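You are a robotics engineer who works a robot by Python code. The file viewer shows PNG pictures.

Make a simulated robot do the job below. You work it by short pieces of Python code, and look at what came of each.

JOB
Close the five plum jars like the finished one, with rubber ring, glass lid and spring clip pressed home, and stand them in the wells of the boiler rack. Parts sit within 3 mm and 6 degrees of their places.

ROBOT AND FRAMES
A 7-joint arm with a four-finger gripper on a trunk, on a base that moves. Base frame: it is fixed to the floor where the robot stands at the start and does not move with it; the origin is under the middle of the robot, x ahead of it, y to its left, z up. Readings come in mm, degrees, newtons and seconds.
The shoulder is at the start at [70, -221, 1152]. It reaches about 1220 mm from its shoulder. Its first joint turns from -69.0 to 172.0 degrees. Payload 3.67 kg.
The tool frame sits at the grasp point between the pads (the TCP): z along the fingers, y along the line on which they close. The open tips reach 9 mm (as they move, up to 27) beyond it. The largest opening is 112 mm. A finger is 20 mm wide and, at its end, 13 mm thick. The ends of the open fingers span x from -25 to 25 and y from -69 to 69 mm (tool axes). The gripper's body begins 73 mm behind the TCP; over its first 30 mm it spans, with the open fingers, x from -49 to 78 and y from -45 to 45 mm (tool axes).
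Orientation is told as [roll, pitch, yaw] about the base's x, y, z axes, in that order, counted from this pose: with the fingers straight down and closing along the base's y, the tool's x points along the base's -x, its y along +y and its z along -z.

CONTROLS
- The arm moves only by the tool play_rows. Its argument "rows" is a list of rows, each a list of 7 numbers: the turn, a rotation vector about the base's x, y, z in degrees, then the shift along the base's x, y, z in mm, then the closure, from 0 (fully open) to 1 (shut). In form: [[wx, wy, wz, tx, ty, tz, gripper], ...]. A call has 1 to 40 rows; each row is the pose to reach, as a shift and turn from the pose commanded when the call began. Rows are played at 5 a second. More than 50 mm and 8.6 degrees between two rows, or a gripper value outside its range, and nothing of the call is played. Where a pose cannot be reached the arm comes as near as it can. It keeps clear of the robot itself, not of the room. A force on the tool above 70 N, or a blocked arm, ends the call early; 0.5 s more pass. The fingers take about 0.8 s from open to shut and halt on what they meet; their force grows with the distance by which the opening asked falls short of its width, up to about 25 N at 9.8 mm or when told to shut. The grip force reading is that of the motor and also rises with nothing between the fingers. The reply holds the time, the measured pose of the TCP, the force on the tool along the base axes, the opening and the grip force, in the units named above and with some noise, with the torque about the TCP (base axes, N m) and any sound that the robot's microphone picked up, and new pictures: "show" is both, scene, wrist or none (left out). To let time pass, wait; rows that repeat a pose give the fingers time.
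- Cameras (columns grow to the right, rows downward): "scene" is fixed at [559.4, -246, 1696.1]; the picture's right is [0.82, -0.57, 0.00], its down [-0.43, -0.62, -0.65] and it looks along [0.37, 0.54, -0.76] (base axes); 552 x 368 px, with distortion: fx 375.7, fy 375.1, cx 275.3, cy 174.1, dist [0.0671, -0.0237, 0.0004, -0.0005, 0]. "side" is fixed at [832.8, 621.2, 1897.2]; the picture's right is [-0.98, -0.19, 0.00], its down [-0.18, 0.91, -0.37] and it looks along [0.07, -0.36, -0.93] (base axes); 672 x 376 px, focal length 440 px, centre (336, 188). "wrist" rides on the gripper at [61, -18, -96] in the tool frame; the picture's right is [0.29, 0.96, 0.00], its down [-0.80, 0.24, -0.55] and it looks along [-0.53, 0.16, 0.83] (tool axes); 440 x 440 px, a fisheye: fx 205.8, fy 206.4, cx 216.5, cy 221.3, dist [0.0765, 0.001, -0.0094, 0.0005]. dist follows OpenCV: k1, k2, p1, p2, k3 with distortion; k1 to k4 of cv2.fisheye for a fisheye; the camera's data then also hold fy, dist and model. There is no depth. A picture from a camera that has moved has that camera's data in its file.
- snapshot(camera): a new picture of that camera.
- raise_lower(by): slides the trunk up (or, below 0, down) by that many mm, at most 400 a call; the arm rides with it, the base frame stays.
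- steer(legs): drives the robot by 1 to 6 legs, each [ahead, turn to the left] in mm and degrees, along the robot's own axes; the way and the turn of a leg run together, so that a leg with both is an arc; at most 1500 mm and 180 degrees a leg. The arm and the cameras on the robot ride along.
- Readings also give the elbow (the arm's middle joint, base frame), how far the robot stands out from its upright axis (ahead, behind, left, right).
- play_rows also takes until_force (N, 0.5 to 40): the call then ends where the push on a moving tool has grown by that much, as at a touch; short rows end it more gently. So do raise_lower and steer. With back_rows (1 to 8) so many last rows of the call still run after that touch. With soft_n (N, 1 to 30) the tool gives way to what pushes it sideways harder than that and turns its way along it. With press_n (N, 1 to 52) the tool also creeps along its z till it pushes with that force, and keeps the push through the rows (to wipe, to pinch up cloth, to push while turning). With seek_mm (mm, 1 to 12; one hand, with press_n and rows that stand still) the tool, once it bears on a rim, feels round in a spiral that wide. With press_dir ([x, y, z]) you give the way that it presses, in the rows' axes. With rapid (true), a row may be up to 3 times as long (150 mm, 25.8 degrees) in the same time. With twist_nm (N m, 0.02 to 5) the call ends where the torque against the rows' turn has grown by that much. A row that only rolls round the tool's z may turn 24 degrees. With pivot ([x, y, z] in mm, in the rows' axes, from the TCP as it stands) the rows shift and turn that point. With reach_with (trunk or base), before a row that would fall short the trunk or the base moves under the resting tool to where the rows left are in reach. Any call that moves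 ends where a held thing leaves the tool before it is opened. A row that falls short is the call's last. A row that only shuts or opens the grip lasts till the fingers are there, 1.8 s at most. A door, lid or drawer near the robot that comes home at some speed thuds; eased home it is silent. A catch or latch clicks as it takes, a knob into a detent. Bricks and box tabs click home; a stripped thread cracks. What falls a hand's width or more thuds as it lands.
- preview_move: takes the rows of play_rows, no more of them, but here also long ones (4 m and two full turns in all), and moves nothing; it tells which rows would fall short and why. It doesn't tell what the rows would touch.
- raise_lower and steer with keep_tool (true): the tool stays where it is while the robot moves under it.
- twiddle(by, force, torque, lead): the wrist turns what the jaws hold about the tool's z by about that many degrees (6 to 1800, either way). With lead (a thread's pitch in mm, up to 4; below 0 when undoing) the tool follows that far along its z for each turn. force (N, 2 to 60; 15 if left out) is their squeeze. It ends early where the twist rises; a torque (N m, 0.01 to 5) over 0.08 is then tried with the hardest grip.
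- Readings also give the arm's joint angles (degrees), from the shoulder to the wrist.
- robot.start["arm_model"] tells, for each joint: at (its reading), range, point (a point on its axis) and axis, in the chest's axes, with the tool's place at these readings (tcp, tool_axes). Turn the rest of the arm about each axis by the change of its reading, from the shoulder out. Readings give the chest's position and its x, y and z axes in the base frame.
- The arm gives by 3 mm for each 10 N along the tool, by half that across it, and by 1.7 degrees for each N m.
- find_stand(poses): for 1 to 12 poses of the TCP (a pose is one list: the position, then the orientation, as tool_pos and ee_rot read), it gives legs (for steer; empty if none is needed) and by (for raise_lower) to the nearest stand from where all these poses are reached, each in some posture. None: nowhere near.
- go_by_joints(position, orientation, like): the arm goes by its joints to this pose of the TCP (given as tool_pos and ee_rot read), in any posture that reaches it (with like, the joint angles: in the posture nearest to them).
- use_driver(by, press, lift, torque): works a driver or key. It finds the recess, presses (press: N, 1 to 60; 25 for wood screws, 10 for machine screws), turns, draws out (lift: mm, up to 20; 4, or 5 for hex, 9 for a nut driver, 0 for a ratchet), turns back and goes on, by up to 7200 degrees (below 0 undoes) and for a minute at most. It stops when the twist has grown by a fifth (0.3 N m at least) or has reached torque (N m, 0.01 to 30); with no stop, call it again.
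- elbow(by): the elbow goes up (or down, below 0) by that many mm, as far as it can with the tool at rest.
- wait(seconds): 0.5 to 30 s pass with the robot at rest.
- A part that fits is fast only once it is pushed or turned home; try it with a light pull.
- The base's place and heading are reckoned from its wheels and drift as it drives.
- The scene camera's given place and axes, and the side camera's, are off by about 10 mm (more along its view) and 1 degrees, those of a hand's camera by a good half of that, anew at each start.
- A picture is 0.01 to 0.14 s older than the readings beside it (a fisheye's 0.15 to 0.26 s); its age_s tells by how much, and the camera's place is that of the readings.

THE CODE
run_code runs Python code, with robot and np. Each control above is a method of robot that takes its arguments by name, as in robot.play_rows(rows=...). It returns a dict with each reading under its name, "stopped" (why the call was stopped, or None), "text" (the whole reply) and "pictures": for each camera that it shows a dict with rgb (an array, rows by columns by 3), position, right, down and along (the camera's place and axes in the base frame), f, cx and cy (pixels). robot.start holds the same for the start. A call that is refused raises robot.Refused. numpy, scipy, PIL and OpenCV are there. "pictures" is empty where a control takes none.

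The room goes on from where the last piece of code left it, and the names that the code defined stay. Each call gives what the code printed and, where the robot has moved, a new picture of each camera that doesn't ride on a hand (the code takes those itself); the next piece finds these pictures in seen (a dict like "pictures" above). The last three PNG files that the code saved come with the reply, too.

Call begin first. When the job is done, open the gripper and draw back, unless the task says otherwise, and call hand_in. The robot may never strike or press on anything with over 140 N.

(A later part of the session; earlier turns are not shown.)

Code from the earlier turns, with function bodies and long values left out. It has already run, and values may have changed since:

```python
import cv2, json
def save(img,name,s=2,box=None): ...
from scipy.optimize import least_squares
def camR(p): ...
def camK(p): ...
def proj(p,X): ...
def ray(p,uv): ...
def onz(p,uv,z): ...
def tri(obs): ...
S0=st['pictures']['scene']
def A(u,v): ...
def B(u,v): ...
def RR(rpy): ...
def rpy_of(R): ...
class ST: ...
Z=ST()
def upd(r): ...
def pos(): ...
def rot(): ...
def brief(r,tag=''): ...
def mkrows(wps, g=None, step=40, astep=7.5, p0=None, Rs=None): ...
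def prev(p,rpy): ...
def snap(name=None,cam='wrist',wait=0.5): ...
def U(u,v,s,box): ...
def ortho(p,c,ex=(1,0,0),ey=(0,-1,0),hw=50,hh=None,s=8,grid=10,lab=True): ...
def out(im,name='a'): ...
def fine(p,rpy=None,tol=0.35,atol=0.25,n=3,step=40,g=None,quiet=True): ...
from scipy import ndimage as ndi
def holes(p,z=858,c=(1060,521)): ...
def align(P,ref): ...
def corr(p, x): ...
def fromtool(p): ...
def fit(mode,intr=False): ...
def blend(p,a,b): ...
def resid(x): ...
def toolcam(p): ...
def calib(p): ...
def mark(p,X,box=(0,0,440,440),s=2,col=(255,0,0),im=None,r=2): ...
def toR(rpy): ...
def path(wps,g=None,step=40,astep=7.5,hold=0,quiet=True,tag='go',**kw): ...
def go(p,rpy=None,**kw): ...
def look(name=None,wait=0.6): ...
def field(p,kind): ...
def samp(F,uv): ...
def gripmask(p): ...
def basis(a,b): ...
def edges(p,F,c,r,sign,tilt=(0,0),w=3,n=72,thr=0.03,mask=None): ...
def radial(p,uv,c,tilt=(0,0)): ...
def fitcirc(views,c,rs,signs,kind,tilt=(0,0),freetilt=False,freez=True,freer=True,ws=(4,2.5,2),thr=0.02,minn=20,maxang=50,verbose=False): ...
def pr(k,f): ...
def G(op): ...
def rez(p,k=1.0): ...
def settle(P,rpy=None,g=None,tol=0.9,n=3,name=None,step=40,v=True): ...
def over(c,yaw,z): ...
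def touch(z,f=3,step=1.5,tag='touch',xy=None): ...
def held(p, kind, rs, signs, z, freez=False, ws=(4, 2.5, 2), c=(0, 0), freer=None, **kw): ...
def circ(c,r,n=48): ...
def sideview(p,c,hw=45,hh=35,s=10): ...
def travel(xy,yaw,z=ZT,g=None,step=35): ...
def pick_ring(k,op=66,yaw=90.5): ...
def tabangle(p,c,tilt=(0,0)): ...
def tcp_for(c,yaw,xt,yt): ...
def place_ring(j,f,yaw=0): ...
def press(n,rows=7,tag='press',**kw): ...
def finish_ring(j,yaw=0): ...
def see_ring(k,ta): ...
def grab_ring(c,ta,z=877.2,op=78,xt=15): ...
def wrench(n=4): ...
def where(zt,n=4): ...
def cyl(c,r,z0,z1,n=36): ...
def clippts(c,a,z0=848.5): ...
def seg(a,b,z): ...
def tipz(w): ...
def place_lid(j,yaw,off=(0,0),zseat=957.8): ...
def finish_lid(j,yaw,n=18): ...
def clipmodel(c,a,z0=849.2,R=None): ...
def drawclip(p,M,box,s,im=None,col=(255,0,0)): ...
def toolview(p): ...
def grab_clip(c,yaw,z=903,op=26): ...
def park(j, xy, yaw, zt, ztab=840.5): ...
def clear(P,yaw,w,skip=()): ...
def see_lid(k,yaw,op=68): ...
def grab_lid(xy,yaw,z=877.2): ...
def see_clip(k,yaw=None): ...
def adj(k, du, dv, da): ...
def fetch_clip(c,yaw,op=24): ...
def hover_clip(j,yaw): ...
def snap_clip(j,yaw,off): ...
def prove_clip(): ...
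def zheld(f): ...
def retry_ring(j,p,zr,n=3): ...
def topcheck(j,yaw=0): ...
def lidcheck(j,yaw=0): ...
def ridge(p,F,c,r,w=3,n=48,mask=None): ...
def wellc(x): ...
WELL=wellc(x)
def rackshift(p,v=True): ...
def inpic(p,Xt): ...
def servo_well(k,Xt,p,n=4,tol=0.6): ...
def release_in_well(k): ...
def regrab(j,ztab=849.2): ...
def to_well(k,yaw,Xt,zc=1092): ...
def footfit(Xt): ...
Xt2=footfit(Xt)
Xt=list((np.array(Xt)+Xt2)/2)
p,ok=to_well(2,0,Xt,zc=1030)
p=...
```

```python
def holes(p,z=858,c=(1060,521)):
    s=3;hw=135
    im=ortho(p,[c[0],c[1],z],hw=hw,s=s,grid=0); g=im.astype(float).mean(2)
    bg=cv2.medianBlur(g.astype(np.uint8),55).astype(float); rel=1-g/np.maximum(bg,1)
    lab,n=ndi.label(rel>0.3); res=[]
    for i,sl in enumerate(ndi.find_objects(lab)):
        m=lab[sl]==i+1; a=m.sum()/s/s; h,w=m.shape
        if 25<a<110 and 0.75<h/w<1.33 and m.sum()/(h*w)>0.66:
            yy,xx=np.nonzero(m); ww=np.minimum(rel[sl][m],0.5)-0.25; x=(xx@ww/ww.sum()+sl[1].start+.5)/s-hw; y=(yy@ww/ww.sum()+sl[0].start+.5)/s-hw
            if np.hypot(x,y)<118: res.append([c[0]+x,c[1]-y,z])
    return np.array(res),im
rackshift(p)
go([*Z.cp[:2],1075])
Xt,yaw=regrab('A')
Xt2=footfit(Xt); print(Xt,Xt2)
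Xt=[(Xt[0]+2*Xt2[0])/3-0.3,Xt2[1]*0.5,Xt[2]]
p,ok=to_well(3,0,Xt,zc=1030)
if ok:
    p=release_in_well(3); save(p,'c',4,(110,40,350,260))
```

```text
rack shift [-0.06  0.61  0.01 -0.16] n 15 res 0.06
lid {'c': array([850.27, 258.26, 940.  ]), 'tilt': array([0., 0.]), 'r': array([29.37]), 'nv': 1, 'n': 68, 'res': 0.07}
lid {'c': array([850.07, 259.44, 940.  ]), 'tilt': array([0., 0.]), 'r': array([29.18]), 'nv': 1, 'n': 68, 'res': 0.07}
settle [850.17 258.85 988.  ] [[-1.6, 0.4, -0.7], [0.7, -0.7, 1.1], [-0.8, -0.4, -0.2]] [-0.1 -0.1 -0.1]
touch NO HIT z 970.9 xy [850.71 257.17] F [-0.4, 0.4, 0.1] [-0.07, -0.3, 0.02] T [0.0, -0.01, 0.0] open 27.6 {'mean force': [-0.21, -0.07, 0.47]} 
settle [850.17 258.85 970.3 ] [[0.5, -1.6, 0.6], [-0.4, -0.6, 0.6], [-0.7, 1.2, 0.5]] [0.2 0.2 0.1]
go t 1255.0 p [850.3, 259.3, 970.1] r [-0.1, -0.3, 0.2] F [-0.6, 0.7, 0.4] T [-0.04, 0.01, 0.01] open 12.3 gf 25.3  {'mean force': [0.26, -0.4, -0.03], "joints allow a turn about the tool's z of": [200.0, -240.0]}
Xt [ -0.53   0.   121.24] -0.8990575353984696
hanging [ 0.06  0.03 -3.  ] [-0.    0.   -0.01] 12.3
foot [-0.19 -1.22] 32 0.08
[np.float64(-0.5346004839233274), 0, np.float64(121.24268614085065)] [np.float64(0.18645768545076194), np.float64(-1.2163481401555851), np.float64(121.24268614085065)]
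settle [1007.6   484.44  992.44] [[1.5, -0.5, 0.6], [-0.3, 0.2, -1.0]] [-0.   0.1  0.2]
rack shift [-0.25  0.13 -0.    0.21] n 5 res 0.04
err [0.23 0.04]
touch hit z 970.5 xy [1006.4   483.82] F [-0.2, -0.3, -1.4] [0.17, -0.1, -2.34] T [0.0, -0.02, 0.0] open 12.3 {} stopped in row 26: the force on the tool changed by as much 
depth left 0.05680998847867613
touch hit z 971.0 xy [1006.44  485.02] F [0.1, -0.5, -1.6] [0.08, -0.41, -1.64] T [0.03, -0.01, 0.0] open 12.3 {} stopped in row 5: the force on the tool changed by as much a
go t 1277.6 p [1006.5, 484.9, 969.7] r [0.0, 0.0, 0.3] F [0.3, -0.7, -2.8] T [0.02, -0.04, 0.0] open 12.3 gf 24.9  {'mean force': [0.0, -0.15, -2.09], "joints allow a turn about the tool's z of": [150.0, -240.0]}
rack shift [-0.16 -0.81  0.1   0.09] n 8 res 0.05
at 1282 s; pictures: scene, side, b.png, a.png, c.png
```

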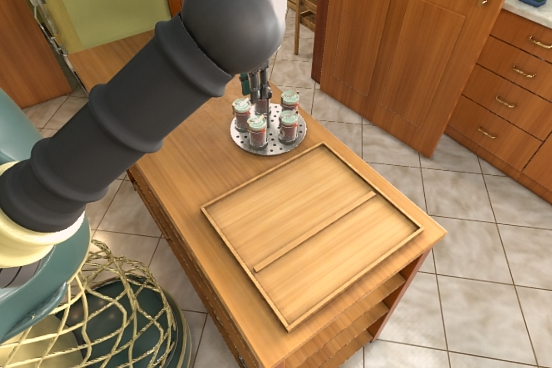

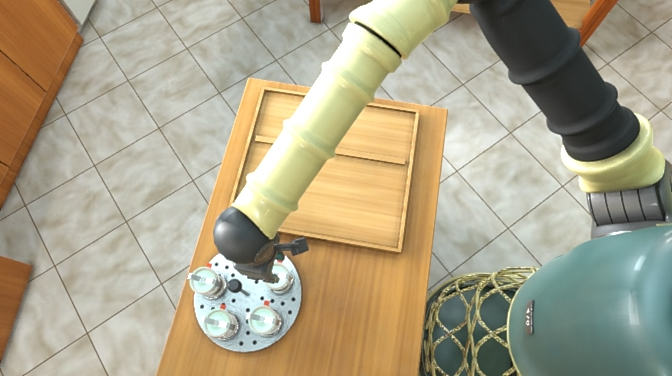

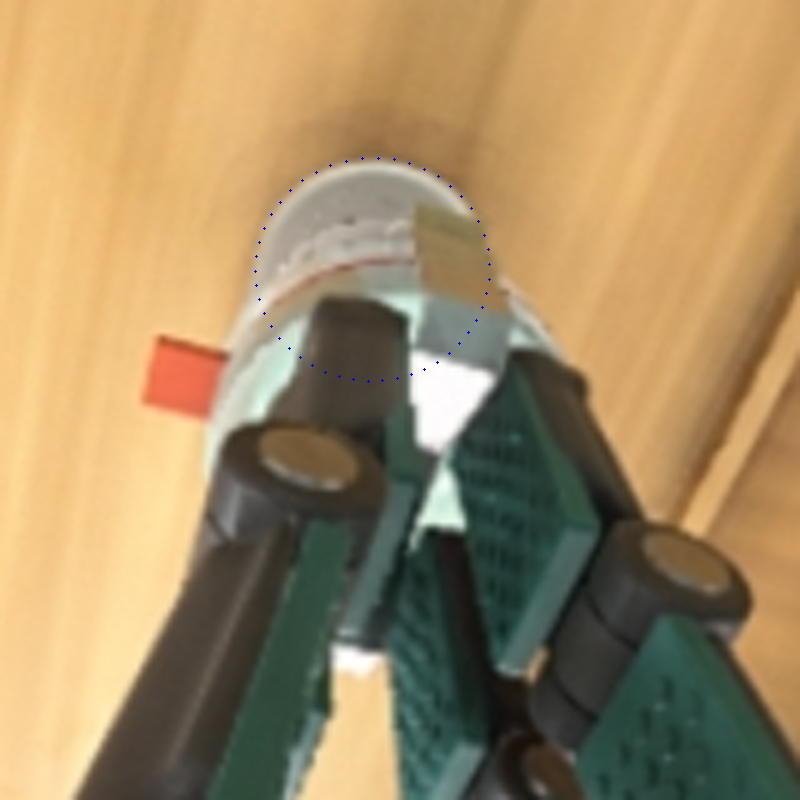

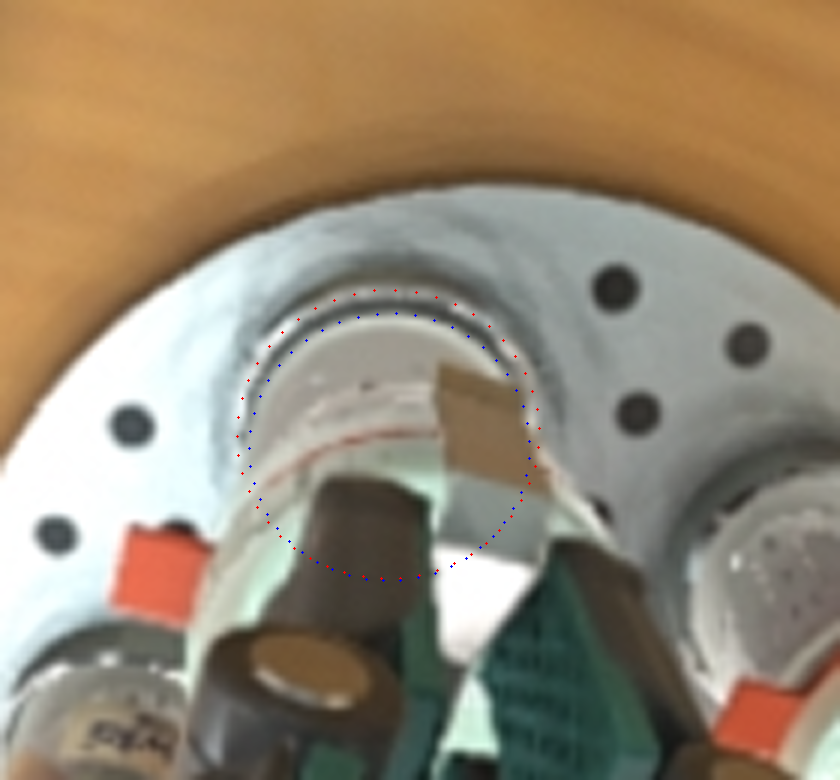

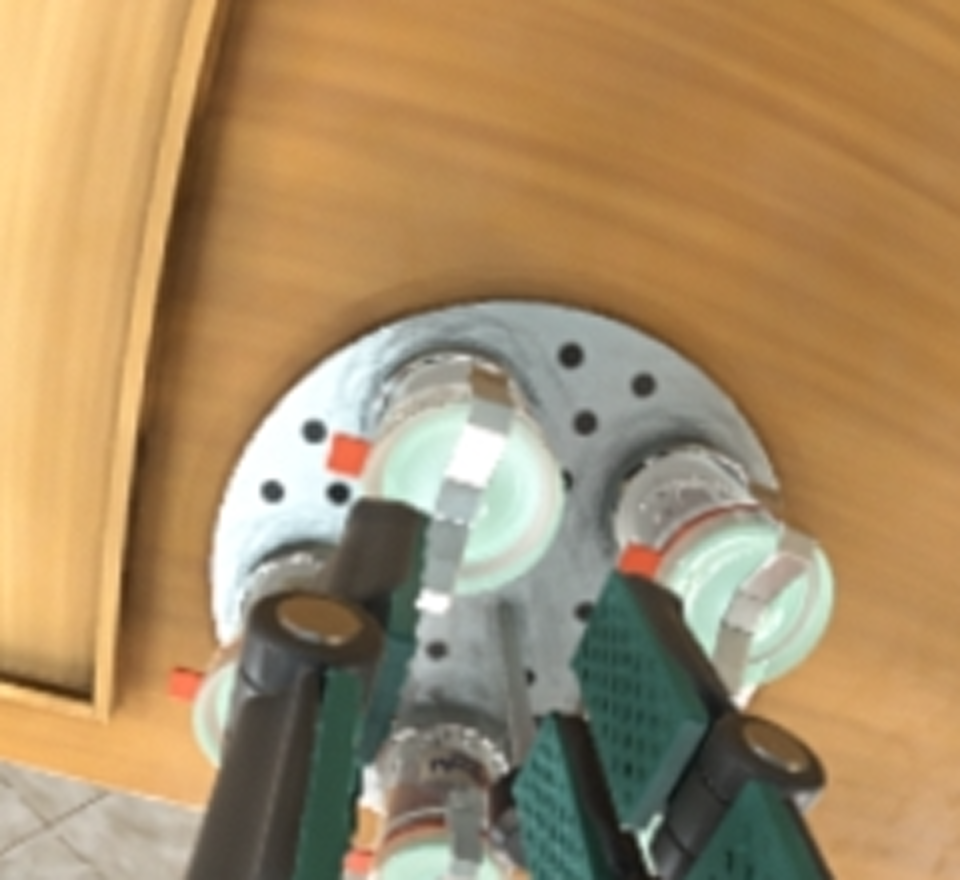

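```python
go([*Z.cp[:2],1070],g=0)
ims=[]
for k in (3,4,0,1,2):
    go(over(WELL[k],0,1055),[0,0,0],hold=1,step=30); p=look(); rez(p); W=rackshift(p,False)
    g=fitcirc([p],[*W[k],940.5],[29.3],[-1],'green',freez=False,ws=(3,2),thr=0.005)
    print(k,None if g is None else (g['c'][:2]-W[k],g['r'],g['res']))
    ims.append(ortho(p,[*W[k],941],hw=45,s=4,grid=10))
out(np.hstack(ims),'a')
go([960,480,1080],[0,-15,0],step=30)
prev([935,520,985],[0,-45,0]); prev([1060,385,990],[0,-45,90])
```

```text
3 (array([-0.98,  1.63]), array([29.13]), 0.24)
4 (array([0.33, 1.05]), array([29.23]), 0.19)
0 (array([1.22, 0.14]), array([29.11]), 0.17)
1 (array([-1.1 , -0.69]), array([28.97]), 0.18)
2 (array([0.19, 0.29]), array([29.21]), 0.17)
every row is in reach
every row is in reach
at 1294 s; pictures: scene, side, a.png
```

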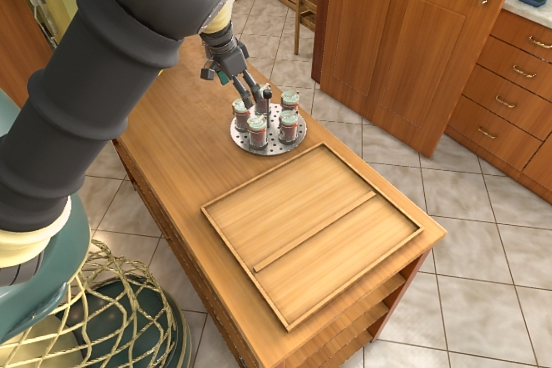

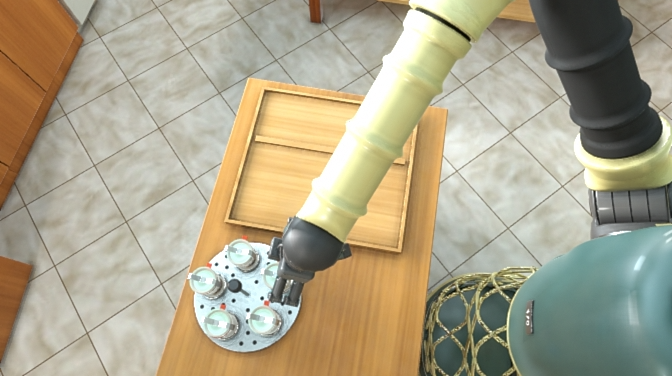

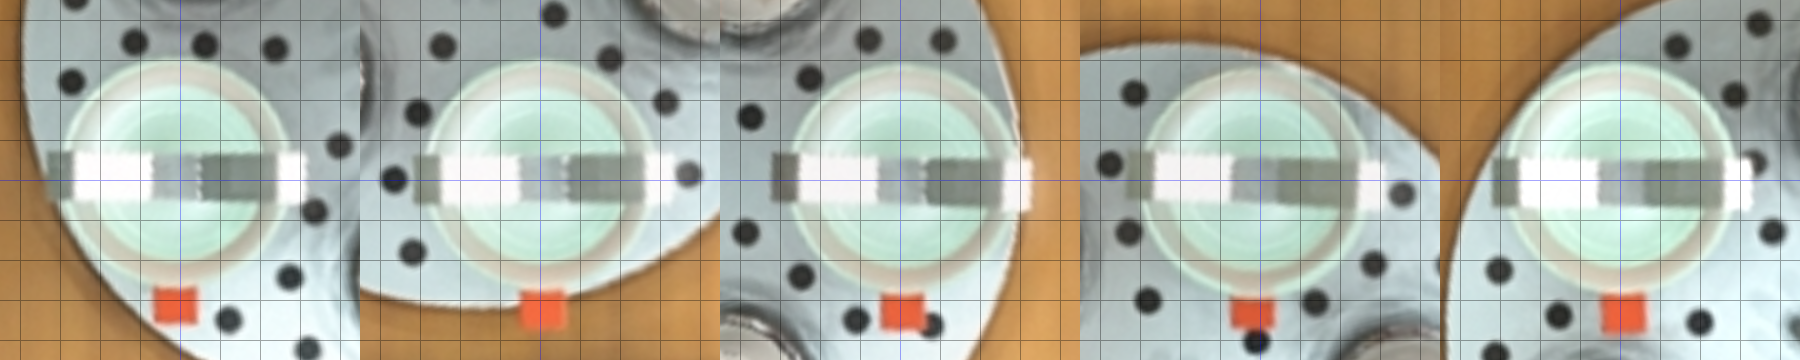

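```python
go([1000,340,1060],[0,-20,60],step=30)
go([1050,375,985],[0,-45,75],hold=1,step=20)
p=look(); print(Z.r['elbow']); out(sideview(p,[1076,529,915],150,95,5),'a')
go([980,300,1080],[0,-15,50],step=25)
go([820,150,1160],[0,0,0],g=0,hold=1,step=30)
r=upd(robot.wait(seconds=2)); brief(r)
s1=robot.snapshot(camera='scene')['pictures']['scene']; s2=robot.snapshot(camera='side')['pictures']['side']
out(np.hstack([cv2.resize(q['rgb'][15:180,185:325],None,fx=5,fy=5,interpolation=cv2.INTER_CUBIC) for q in (S0,s1)]),'b')
```

```text
[707.2, -130.7, 1260.3]
 t 1304.5 p [821.5, 152.1, 1160.4] r [0.1, 0.2, 0.2] F [-0.4, 0.0, 0.6] T [-0.04, 0.0, 0.01] open 111.6 gf 0.1  {'mean force': [-0.04, -0.03, 0.03]}
at 1304 s; pictures: scene, side, a.png, b.png
```

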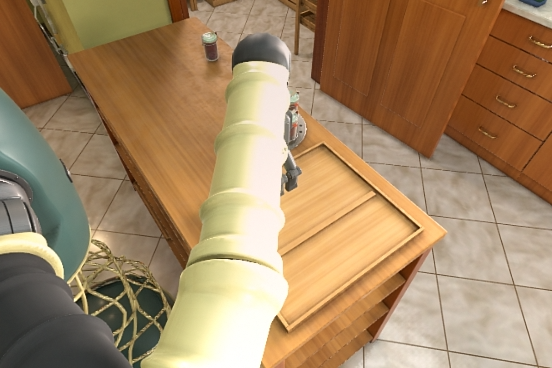

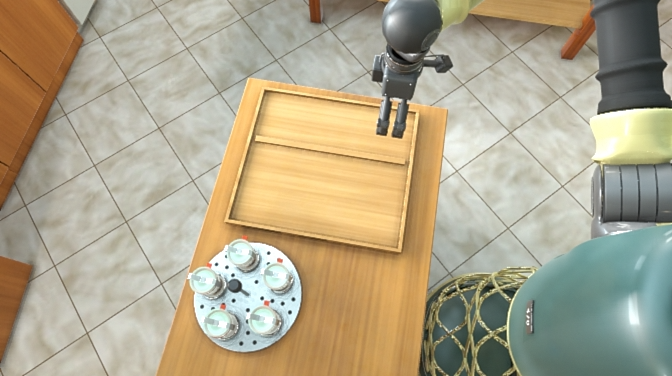

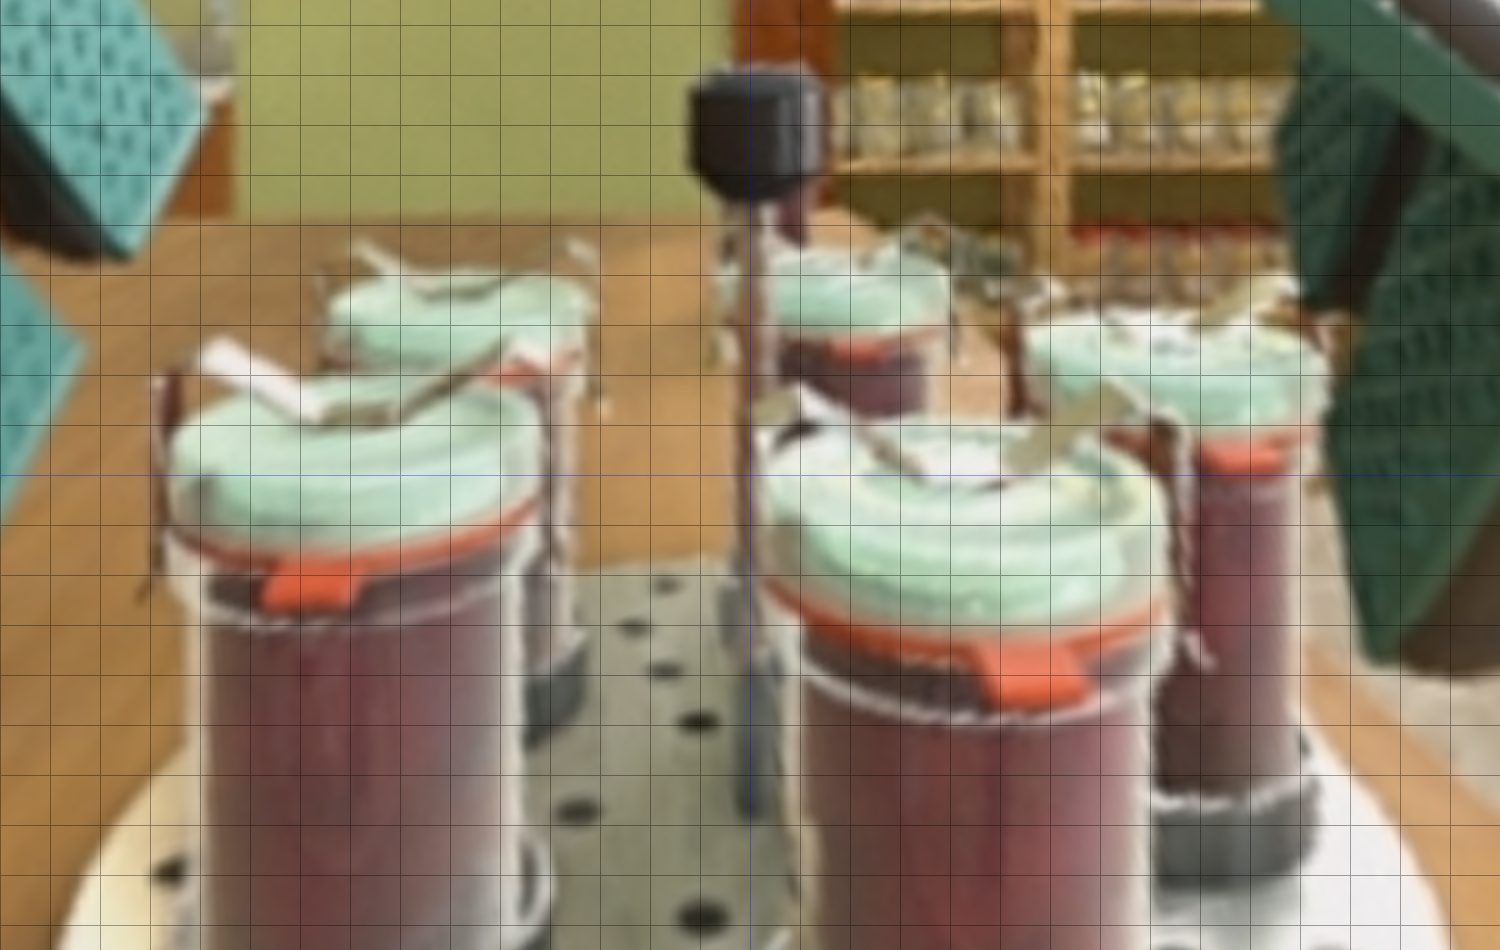

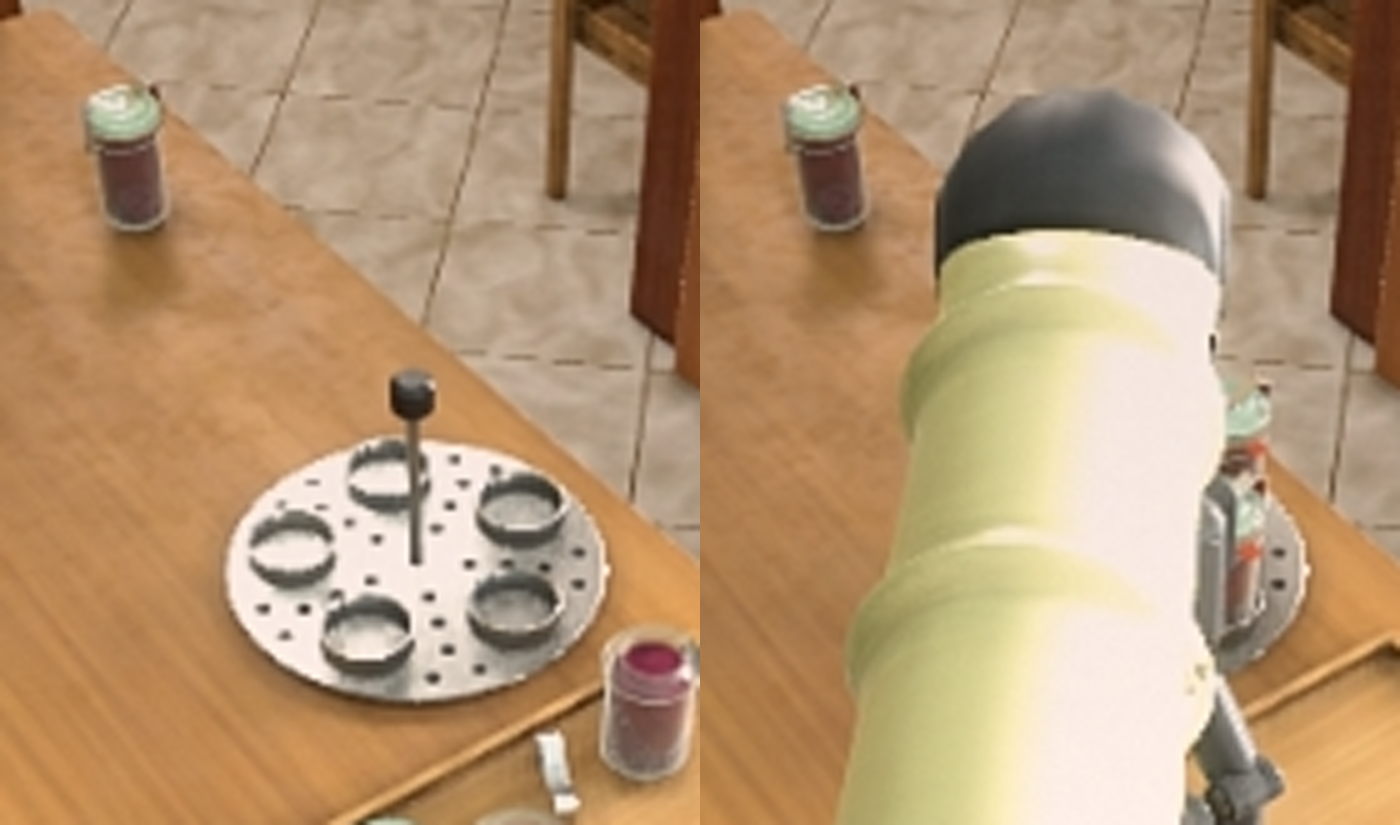

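Request:
hand_in()

```text
Handed in.
```

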